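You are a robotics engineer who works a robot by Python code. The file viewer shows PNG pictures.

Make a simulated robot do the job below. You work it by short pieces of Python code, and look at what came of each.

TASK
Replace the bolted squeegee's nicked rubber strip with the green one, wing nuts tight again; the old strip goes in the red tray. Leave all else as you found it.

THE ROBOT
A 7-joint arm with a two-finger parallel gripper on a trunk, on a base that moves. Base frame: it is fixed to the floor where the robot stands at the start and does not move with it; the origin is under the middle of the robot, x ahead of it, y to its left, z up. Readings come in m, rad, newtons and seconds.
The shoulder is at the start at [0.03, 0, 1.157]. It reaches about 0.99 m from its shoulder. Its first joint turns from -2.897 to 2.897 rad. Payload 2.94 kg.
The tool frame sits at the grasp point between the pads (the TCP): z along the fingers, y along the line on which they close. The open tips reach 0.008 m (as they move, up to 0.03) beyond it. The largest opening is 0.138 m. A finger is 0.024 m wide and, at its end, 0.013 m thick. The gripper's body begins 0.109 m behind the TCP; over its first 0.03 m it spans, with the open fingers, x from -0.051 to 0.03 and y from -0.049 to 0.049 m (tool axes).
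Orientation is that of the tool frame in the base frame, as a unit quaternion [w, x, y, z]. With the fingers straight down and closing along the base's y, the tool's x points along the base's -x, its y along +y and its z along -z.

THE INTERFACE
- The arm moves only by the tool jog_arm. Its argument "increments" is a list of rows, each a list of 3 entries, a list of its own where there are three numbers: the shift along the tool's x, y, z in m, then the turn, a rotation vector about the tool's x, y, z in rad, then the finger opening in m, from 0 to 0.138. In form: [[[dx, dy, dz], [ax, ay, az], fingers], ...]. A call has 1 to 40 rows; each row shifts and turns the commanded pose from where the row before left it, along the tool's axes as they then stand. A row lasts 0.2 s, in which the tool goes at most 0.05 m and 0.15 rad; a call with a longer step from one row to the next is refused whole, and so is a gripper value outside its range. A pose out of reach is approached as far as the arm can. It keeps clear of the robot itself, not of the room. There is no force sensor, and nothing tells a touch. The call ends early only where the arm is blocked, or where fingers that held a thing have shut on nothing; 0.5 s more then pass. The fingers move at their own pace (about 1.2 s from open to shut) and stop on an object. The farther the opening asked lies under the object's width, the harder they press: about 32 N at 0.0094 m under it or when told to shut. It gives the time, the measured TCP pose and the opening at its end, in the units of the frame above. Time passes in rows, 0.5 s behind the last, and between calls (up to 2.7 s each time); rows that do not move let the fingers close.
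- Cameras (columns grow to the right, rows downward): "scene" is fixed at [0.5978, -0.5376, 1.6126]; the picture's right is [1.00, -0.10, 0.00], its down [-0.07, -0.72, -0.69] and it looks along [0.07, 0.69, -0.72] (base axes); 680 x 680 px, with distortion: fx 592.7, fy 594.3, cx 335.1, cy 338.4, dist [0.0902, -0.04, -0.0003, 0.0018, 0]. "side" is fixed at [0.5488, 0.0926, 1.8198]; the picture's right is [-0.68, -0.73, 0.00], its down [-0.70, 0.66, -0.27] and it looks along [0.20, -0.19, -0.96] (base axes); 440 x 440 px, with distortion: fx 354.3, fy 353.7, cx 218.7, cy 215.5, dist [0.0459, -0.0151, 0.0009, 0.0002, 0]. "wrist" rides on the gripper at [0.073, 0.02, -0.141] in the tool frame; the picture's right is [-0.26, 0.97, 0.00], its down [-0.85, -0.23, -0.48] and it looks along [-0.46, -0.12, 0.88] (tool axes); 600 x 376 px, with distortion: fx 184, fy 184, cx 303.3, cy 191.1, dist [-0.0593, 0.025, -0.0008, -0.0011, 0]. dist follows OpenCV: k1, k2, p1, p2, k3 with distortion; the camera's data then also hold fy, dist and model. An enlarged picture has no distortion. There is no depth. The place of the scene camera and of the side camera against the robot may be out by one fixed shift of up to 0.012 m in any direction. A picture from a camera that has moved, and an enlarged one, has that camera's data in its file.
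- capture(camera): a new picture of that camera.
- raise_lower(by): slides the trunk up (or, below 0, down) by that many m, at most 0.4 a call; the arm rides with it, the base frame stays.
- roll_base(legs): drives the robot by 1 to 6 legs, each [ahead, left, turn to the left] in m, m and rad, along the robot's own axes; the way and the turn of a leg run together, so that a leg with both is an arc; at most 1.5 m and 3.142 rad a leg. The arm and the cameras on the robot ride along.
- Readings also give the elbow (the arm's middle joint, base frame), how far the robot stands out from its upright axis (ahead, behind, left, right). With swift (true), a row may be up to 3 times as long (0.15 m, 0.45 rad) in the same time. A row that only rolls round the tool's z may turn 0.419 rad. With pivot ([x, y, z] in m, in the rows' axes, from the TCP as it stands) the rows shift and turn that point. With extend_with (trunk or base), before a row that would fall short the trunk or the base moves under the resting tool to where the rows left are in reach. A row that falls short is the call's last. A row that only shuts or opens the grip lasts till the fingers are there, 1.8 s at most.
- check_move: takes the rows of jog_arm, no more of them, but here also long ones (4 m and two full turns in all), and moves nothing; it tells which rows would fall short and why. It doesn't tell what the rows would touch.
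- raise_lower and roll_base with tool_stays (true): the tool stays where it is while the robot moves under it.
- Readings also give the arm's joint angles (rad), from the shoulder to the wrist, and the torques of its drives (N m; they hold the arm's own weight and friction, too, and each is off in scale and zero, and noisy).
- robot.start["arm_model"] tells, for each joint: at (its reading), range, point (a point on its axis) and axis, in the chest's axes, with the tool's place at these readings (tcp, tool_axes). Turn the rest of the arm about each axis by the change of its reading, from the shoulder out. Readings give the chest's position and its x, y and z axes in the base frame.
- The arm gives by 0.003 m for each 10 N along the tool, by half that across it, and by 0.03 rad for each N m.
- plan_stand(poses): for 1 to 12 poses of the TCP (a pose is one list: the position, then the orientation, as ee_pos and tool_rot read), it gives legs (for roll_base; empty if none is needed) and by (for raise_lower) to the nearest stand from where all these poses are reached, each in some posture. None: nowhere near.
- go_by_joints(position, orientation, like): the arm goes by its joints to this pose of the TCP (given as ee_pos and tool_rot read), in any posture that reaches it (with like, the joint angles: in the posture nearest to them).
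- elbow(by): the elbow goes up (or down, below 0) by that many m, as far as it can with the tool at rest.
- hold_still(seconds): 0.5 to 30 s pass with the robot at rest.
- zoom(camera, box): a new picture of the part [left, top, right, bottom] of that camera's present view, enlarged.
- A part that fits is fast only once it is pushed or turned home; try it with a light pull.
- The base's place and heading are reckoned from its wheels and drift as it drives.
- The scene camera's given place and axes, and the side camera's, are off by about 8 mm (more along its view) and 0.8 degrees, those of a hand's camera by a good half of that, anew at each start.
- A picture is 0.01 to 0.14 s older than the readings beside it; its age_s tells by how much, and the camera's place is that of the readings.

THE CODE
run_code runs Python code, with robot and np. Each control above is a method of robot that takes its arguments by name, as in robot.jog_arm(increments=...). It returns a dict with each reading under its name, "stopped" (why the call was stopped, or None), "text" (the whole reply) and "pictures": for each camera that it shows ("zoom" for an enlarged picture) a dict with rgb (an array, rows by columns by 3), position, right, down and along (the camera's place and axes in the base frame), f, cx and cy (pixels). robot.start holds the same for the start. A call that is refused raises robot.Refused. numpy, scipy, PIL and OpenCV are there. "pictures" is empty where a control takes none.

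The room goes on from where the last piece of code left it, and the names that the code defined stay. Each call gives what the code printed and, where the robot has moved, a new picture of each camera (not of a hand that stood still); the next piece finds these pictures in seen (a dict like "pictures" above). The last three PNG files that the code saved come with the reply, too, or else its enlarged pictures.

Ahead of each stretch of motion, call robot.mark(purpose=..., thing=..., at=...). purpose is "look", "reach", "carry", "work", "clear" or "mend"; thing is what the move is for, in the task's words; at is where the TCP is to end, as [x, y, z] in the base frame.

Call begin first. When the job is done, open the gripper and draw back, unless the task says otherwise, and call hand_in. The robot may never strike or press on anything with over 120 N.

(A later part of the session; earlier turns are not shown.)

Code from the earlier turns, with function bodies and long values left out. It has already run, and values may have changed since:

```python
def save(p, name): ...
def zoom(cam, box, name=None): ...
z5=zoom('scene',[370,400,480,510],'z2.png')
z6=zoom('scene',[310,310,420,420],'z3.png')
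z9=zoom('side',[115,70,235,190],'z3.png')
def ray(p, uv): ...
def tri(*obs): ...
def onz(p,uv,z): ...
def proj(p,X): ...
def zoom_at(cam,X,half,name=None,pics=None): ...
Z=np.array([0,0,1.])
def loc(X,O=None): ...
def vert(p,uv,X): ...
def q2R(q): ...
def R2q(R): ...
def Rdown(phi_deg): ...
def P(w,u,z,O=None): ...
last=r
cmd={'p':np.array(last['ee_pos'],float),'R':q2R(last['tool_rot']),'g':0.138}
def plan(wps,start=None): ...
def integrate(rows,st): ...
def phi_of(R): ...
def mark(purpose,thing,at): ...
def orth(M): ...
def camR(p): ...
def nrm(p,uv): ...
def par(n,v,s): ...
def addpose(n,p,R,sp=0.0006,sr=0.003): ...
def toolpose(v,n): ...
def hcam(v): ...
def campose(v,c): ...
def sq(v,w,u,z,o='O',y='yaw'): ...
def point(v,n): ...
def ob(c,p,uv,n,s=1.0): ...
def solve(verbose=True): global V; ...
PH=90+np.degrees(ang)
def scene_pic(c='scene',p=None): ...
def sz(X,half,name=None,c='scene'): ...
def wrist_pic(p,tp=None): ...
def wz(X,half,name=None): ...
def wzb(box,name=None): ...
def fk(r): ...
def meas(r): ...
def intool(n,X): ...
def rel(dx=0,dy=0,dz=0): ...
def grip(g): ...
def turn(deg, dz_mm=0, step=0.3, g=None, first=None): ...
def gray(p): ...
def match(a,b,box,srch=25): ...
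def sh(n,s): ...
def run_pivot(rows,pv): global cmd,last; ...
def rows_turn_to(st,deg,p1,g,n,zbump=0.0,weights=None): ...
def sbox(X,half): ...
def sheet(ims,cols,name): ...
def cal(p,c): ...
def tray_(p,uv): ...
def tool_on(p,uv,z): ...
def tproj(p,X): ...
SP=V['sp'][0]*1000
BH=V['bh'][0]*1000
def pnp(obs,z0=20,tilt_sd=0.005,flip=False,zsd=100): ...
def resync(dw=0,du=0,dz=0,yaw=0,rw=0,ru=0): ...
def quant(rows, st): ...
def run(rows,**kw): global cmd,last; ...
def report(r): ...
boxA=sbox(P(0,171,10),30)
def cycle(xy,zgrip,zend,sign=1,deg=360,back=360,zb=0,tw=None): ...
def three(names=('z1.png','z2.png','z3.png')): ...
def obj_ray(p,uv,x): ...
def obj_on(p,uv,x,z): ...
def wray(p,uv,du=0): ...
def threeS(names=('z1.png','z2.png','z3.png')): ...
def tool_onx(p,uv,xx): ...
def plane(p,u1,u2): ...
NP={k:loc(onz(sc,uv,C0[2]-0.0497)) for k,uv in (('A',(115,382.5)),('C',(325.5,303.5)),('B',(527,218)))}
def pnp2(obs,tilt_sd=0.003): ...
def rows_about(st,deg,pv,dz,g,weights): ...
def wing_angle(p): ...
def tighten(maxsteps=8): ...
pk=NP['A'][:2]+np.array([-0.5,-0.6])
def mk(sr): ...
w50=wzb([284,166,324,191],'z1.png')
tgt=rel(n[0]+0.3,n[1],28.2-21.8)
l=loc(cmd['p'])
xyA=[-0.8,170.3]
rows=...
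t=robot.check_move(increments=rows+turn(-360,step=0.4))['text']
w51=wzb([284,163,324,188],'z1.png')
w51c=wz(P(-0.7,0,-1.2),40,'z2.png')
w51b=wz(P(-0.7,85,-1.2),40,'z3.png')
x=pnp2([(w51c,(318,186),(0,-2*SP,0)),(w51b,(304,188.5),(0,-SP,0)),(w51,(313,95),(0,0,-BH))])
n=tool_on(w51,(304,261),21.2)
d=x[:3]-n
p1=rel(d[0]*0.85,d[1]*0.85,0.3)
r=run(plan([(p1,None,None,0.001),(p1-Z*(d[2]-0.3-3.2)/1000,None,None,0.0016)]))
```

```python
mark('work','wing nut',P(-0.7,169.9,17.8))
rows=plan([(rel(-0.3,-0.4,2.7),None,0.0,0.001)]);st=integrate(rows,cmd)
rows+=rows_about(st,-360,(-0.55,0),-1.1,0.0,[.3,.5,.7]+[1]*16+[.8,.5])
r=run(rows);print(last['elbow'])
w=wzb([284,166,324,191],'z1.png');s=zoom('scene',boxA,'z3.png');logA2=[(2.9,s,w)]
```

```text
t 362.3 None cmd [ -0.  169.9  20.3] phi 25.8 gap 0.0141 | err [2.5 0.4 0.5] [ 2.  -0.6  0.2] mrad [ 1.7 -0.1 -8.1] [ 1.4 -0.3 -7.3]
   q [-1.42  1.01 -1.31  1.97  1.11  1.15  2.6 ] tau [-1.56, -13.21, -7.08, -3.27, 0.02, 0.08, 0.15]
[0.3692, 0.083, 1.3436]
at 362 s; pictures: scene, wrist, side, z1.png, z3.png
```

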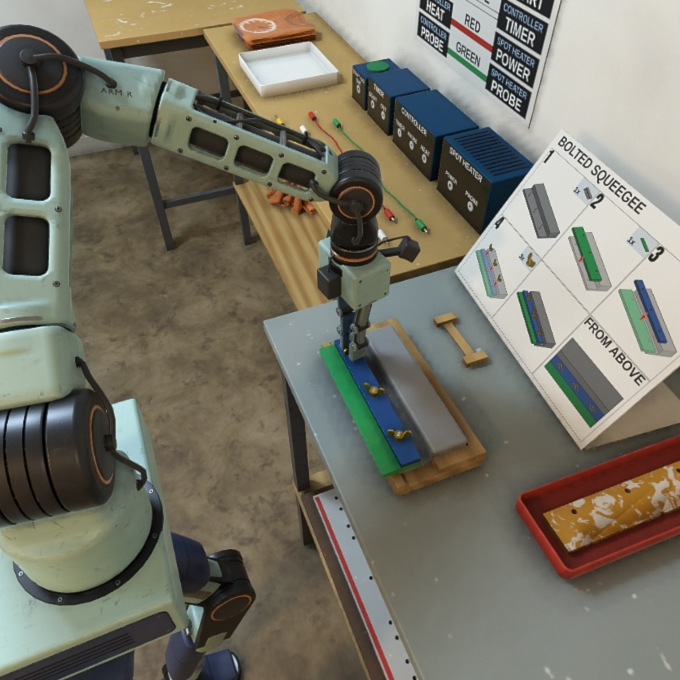

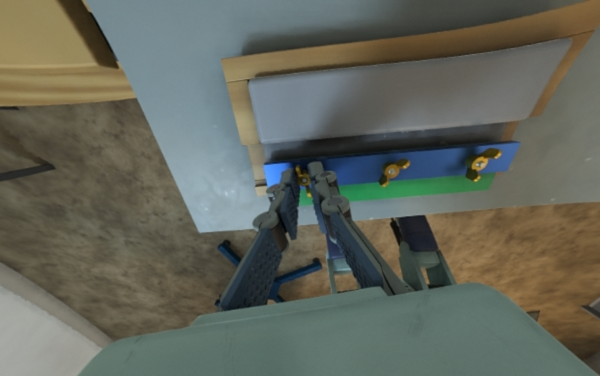

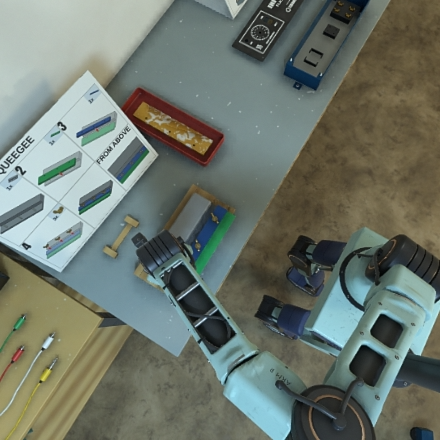

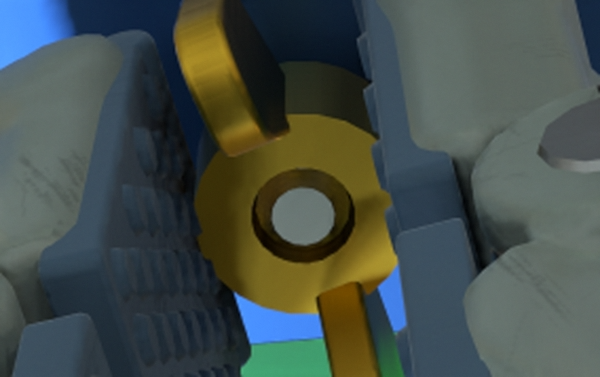

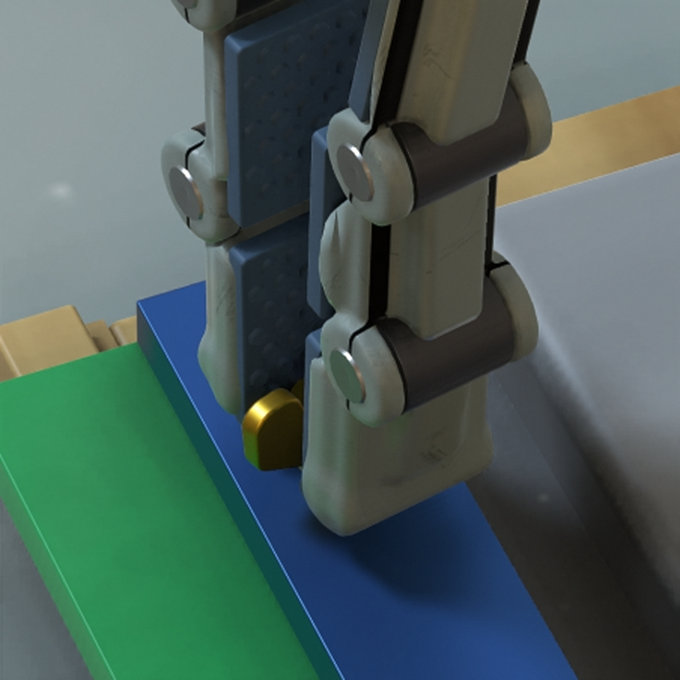

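```python
xyA=[-1.0,169.8];h=2.9;prev=s;wb=np.array([234,380,300,477])
for k,(bk,dg) in enumerate([(370,360),(360,360),(180,180)]):
    r=run(cycle(xyA,18.3+h,18.3+h-1.3*dg/360,sign=-1,back=bk,deg=dg,zb=1 if h<1 else 0,tw=None if dg==360 else [.5,.8]+[1]*6+[.8,.5]));h-=1.08*dg/360
    s=zoom('scene',boxA,'z3.png');w=wzb([284,166,324,191]);logA2.append((h,s,w))
    a=match(prev,s,(125,280,195,330));b=match(prev,s,tuple(wb));rise=-(b[1]-a[1])/4.85
    print('h',h,'body',a,'wing',b,'rise %.2f'%rise,wing_angle(w),last['elbow'])
    wb=wb+np.round([b[0],b[1],b[0],b[1]]).astype(int);prev=s
    if r['stopped'] or r['joint torques'][6]>0.4 or abs(r['finger_gap']-0.014)>0.0012 or not abs(wing_angle(w))<9: break
sheet([x[2]['rgb'][:,100:450] for x in logA2],2,'z1.png')
```

```text
t 371.3 None cmd [ -1.  169.8  19.9] phi 35.8 gap 0.0141 | err [ 0.4  0.5 -1.5] [ 1.2 -0.7 -0.8] mrad [-0.4  2.  -2.6] [ 0.5  0.6 -4.5]
   q [-1.39  0.92 -1.22  1.98  1.03  1.06  2.47] tau [-0.98, -14.53, -7.08, -4.36, 0.04, -0.28, 0.22]
h 1.8199999999999998 body [-5.69  2.21  0.94] wing [-4.93  6.37  0.98] rise -0.86 2.634030082538657 [0.3809, 0.0675, 1.3682]
t 380.6 None cmd [ -1.  169.8  18.9] phi 35.8 gap 0.0141 | err [ 0.8 -0.7 -0.8] [ 0.9 -0.5 -2.6] mrad [-0.4  2.  -2.6] [-2.6  1.1 -0.8]
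   q [-1.39  0.92 -1.21  1.97  1.03  1.05  2.47] tau [-0.59, -15.15, -7.99, -4.12, -0.14, 0.15, 0.13]
h 0.7399999999999998 body [ 3.2  -0.72  0.93] wing [3.19 4.12 0.99] rise -1.00 2.744774487561829 [0.3786, 0.0676, 1.3642]
t 386.4 None cmd [ -1.  169.8  18.4] phi 35.8 gap 0.0141 | err [ 0.8  0.6 -0.4] [ 0.7 -0.4 -1.2] mrad [ 1.8 -4.  -4.5] [-0.2 -3.4 -4.2]
   q [-1.39  0.91 -1.21  1.98  1.02  1.04  2.48] tau [-1.35, -13.61, -6.06, -3.64, 0.08, -0.25, 0.16]
h 0.19999999999999973 body [-2.42 -1.68  0.89] wing [-1.88  0.44  0.98] rise -0.44 2.5019254912586666 [0.3815, 0.0639, 1.3681]
at 386 s; pictures: scene, wrist, side, z3.png, z1.png
```

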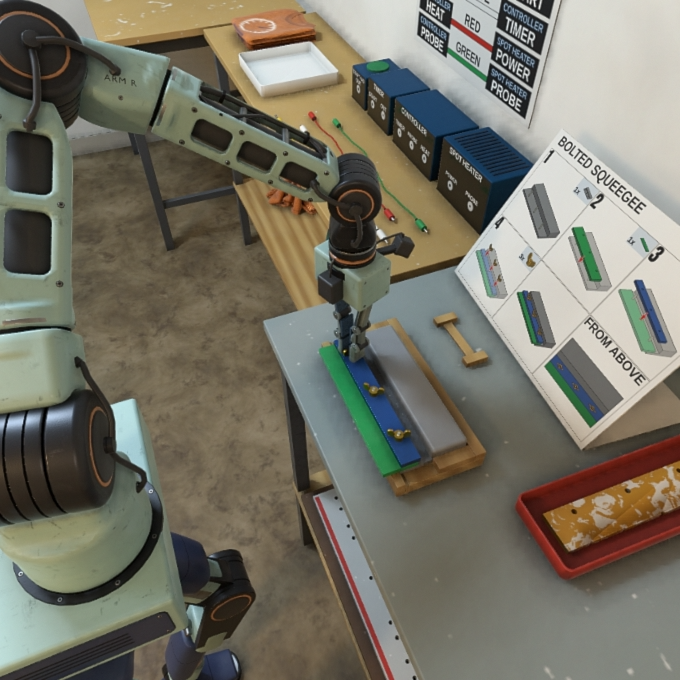

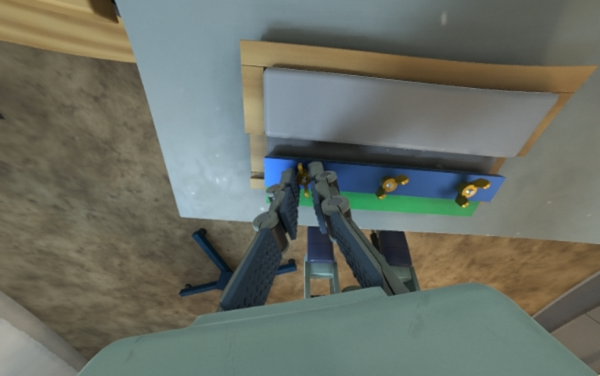

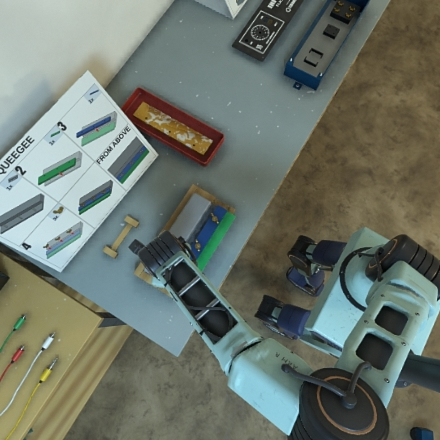

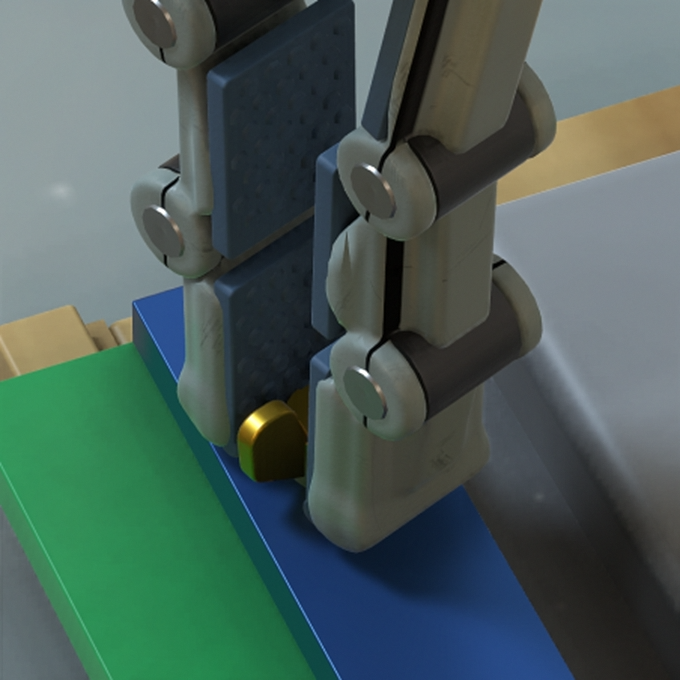

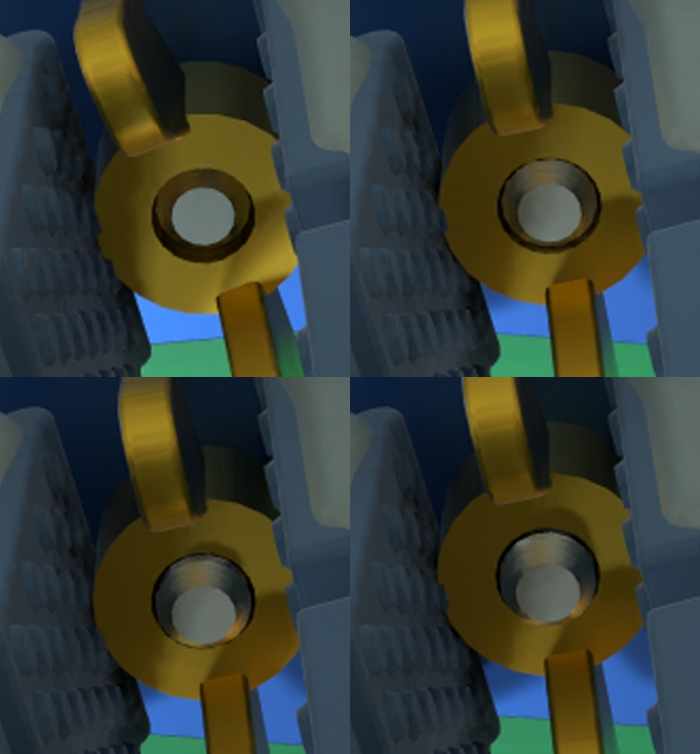

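```python
r=run(cycle([-0.9,169.9],18.8,18.1,sign=-1,deg=205,back=358,zb=1,tw=[.5,.8]+[1]*7+[.8,.6,.5,.4,.3,.25]))
ims=[wzb([284,166,324,191])['rgb'][:,100:450]]
print(tighten());sheet(ims,3,'z1.png');s=zoom('scene',boxA,'z3.png')
```

```text
t 395.1 None cmd [ -0.9 169.9  18.1] phi 188.8 gap 0.0141 | err [-0.2 -0.2 -1.2] [ 1.2 -0.1 -1.8] mrad [-0.3 -0.  -4.8] [-0.7  0.7 -4.8]
   q [-1.02  0.58 -0.64  1.98  0.5   0.75  0.2 ] tau [-1.77, -14.71, -2.88, -5.55, 0.14, 0.13, 0.22]
t 396.3 None cmd [ -0.9 169.9  18.1] phi 170.8 gap 0.0131 | err [-0.2 -0.3 -1.2] [ 1.9  0.3 -1.1] mrad [2.2 1.1 6.8] [ 2.4 -0.6  6.3]
   q [-1.08  0.61 -0.73  1.98  0.58  0.78  0.44] tau [-1.02, -14.73, -3.26, -5.8, 0.24, 0.09, 0.34]
t 397.2 None cmd [ -0.9 169.9  18.1] phi 160.7 gap 0.0131 | err [-0.3 -0.3 -1.2] [ 1.7  0.2 -1.2] mrad [2.3 0.9 8.7] [ 1.9 -0.1  8.4]
   q [-1.11  0.62 -0.77  1.98  0.61  0.79  0.58] tau [-0.89, -14.33, -3.75, -5.32, 0.37, 0.09, 0.5]
t 397.8 None cmd [ -0.9 169.9  18.1] phi 154.7 gap 0.0131 | err [-0.3 -0.3 -1.2] [ 2.1 -0.2 -1.3] mrad [ 1.4 -1.   9.7] [ 1.9 -0.5  8.1]
   q [-1.12  0.63 -0.79  1.98  0.63  0.79  0.67] tau [-0.77, -13.78, -4.05, -4.97, 0.27, 0.15, 0.5]
t 398.5 None cmd [ -0.9 169.9  18.1] phi 148.7 gap 0.0137 | err [-0.2 -0.2 -1.2] [ 1.9 -0.4 -1.9] mrad [ 0.7  1.7 11.9] [-0.  -0.5 10.6]
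   q [-1.14  0.64 -0.81  1.98  0.65  0.8   0.76] tau [-0.73, -14.12, -4.47, -4.91, 0.42, 0.08, 0.66]
t 399.3 None cmd [ -0.9 169.9  18.1] phi 142.7 gap 0.0137 | err [ 0.  -0.1 -1.2] [ 1.5  0.  -1.7] mrad [ 1.3 -1.2 10. ] [ 0.6  0.8 12.7]
   q [-1.15  0.65 -0.83  1.98  0.66  0.81  0.85] tau [-0.69, -13.84, -4.89, -4.76, 0.33, 0.0, 0.64]
t 399.9 None cmd [ -0.9 169.9  18.1] phi 136.7 gap 0.0137 | err [-0.  -0.1 -1.2] [ 2.2 -0.1 -1.4] mrad [-0.3 -0.  17.6] [ 0.8 -0.9 17.5]
   q [-1.17  0.66 -0.85  1.98  0.68  0.82  0.94] tau [-1.36, -13.78, -3.89, -4.02, 0.65, 0.64, 0.69]
True
at 400 s; pictures: scene, wrist, side, z1.png, z3.png
```

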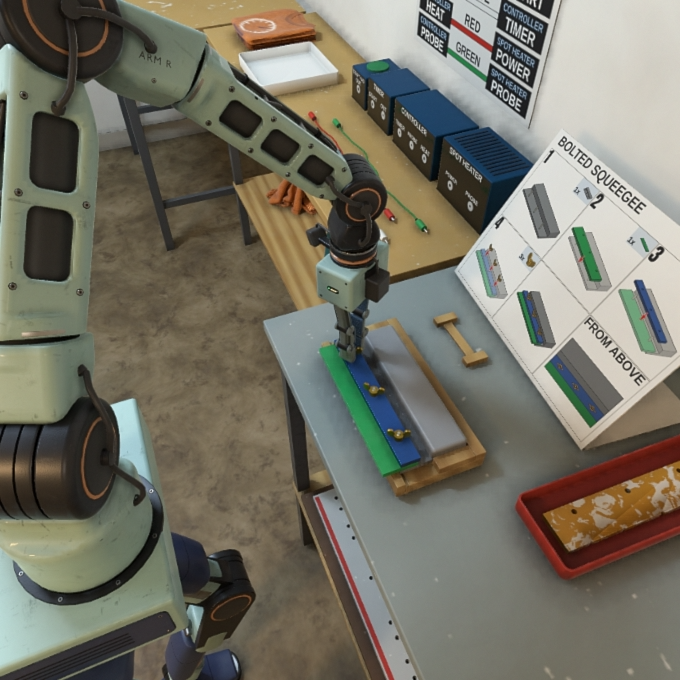

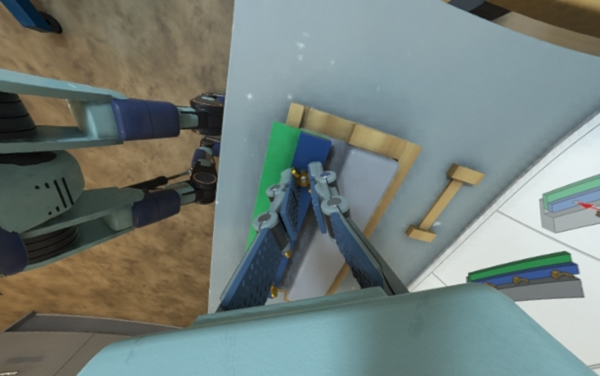

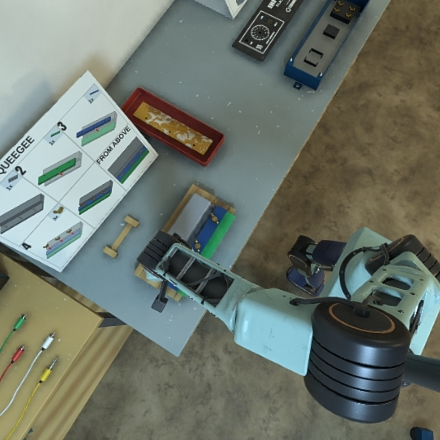

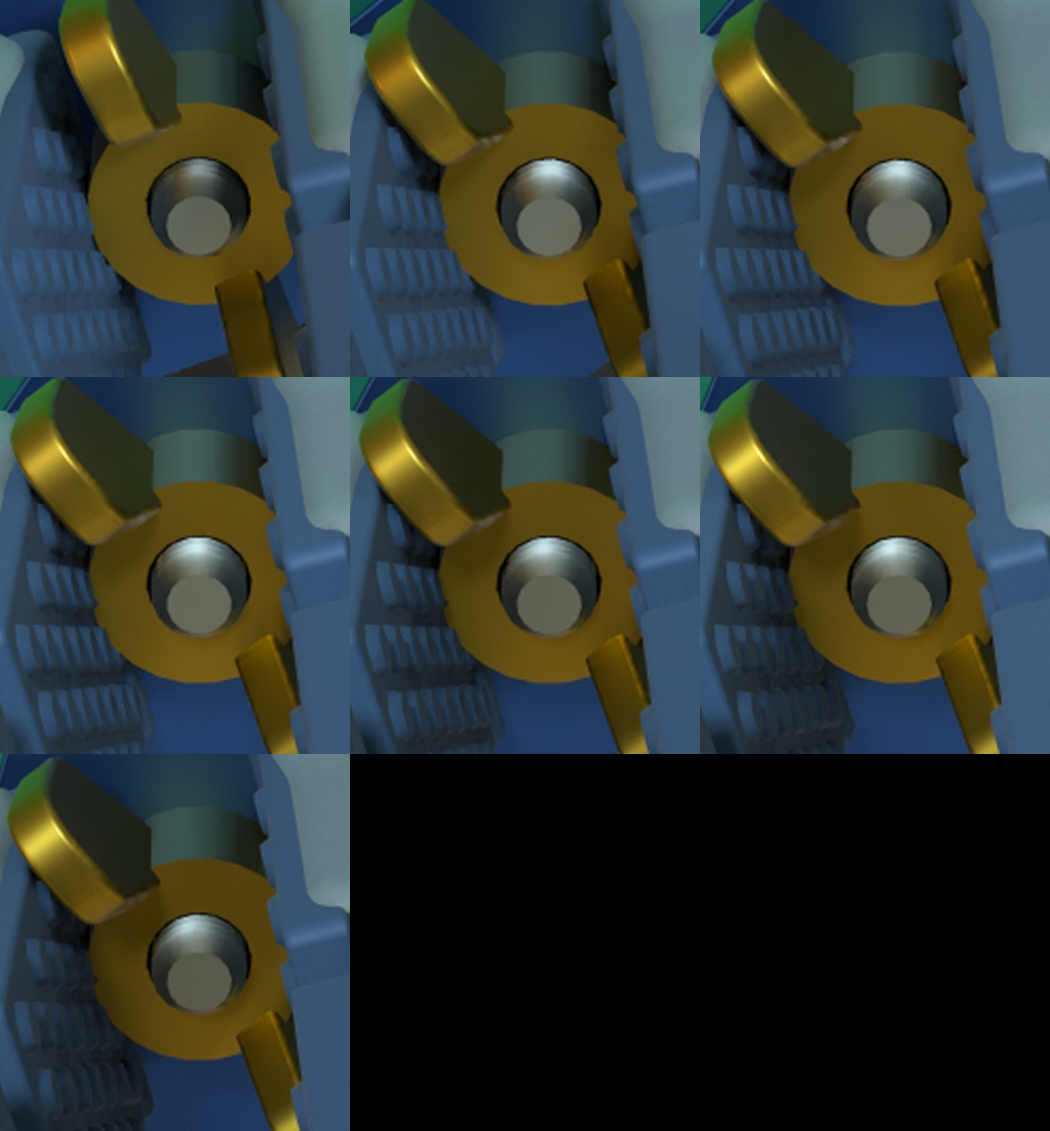

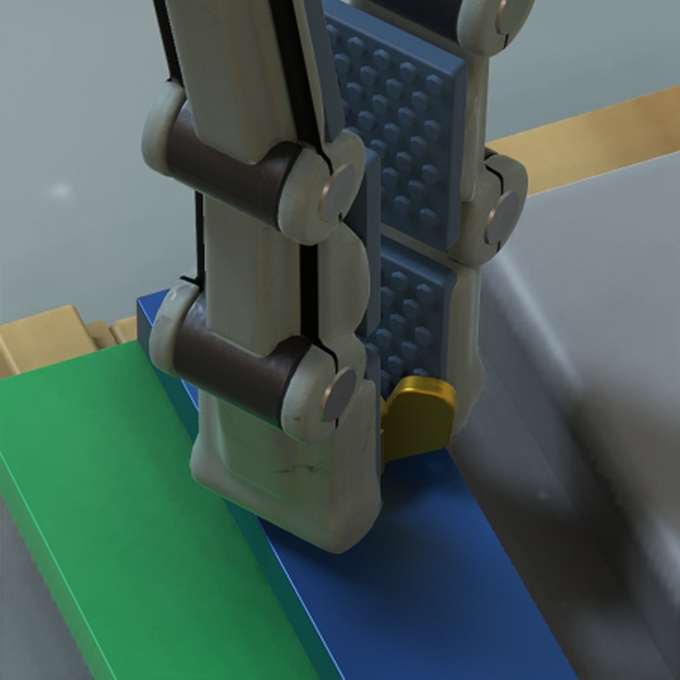

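```python
l=loc(cmd['p']);end=P(-90,190,190)
mark('clear','bolted squeegee',end)
r=run(grip(0.03)+plan([(P(l[0],l[1],28),None,0.03,0.005),(P(l[0],l[1],60),None,0.03,0.016),(P(-20,175,120),None,0.138,0.03),(end,None,0.138,0.03)]))
f1=zoom('scene',[300,300,510,510],'z1.png')
f2=zoom('scene',[370,400,480,510]);f3=zoom('scene',[310,310,420,420])
sheet([z5['rgb'],f2['rgb'],z6['rgb'],f3['rgb']],2,'z2.png')
f4=zoom('side',[115,70,235,190]);sheet([z9['rgb'],f4['rgb']],2,'z3.png')
```

```text
t 403.3 None cmd [-90.1 190.  190. ] phi 136.7 gap 0.1382 | err [ 1.1  2.5 -1.7] [ 1.5  2.1 -2.9] mrad [ 0.9  1.5 -2.1] [-0.6  0.2 -2.3]
   q [-1.58  0.11 -0.97  2.    0.1   1.08  1.58] tau [-0.5, -6.64, -0.61, -7.15, -0.04, 0.13, 0.09]
at 403 s; pictures: scene, wrist, side, z1.png, z2.png, z3.png
```

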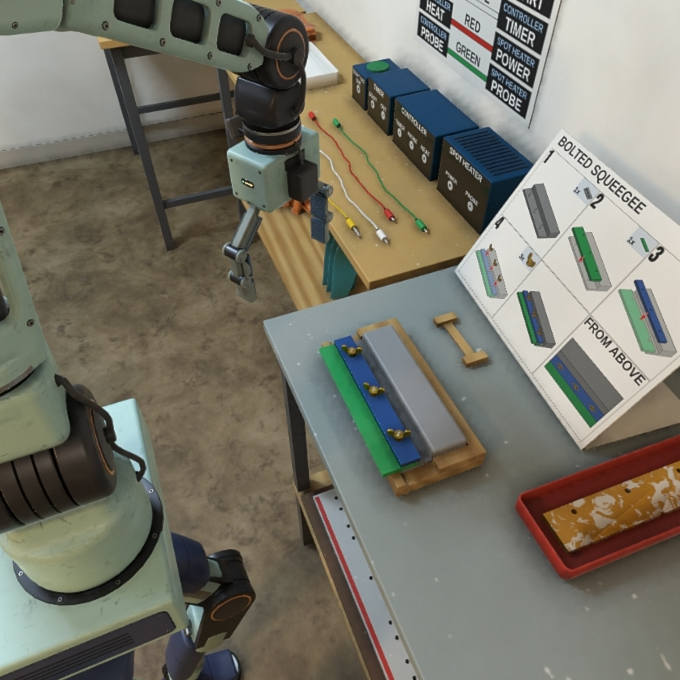

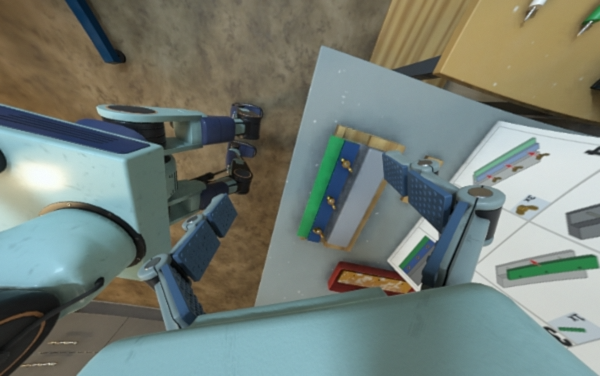

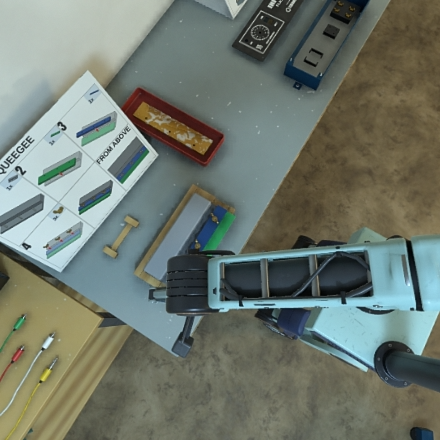

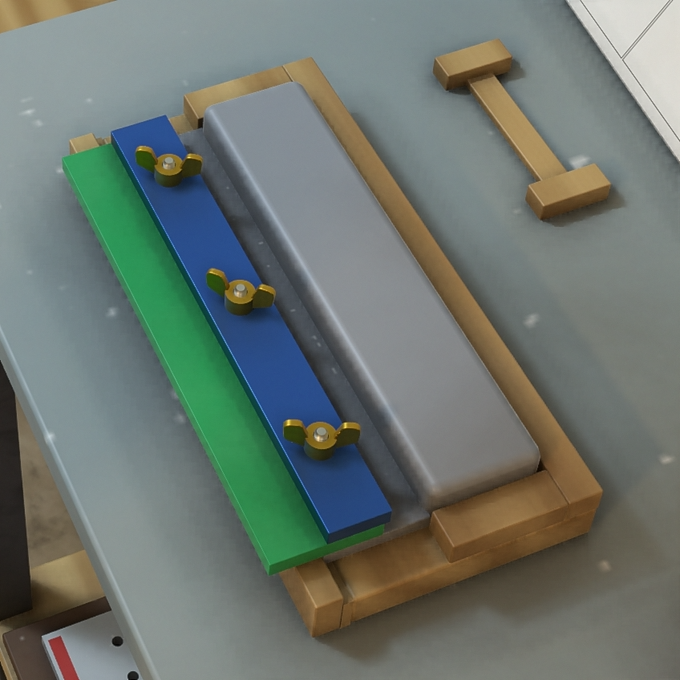

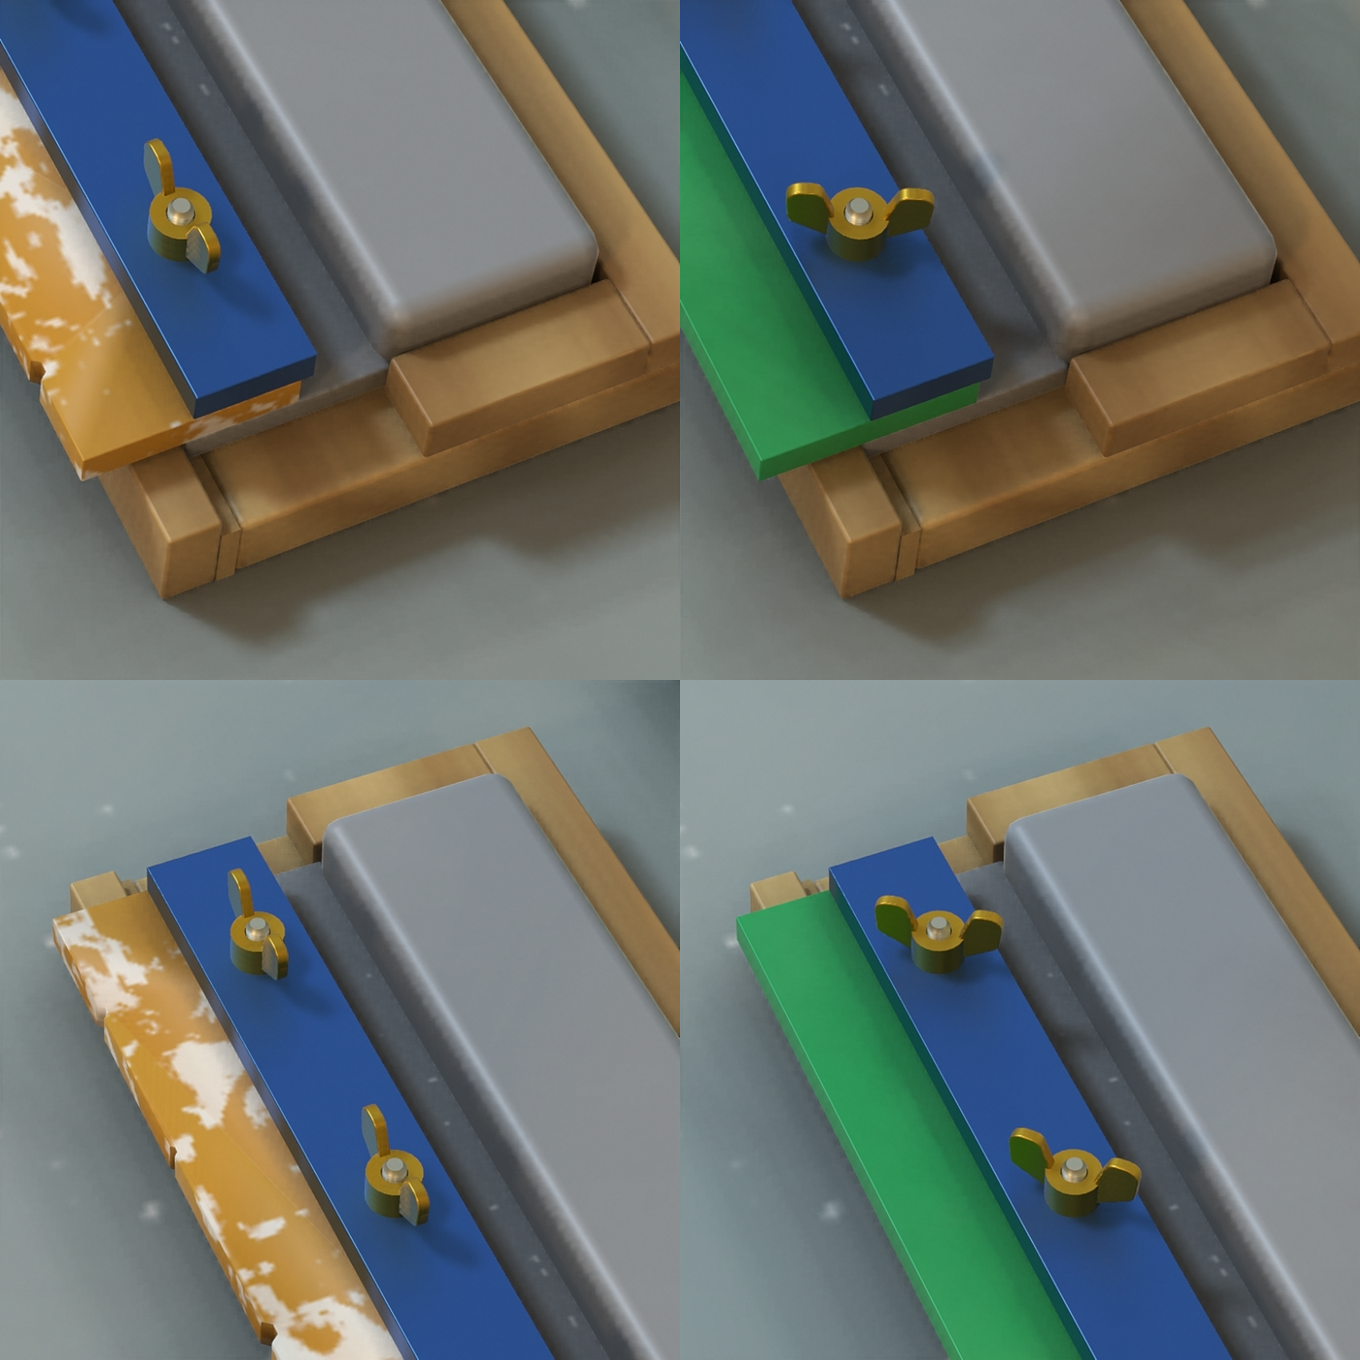

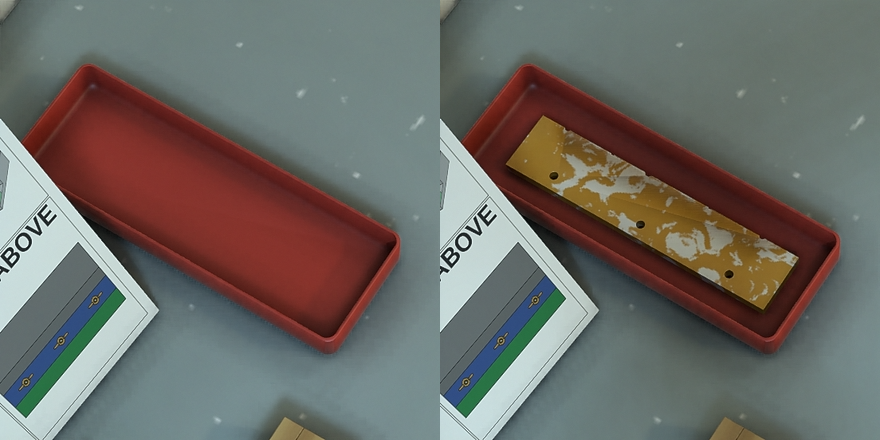

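Request:
hand_in()

```text
Handed in.
```

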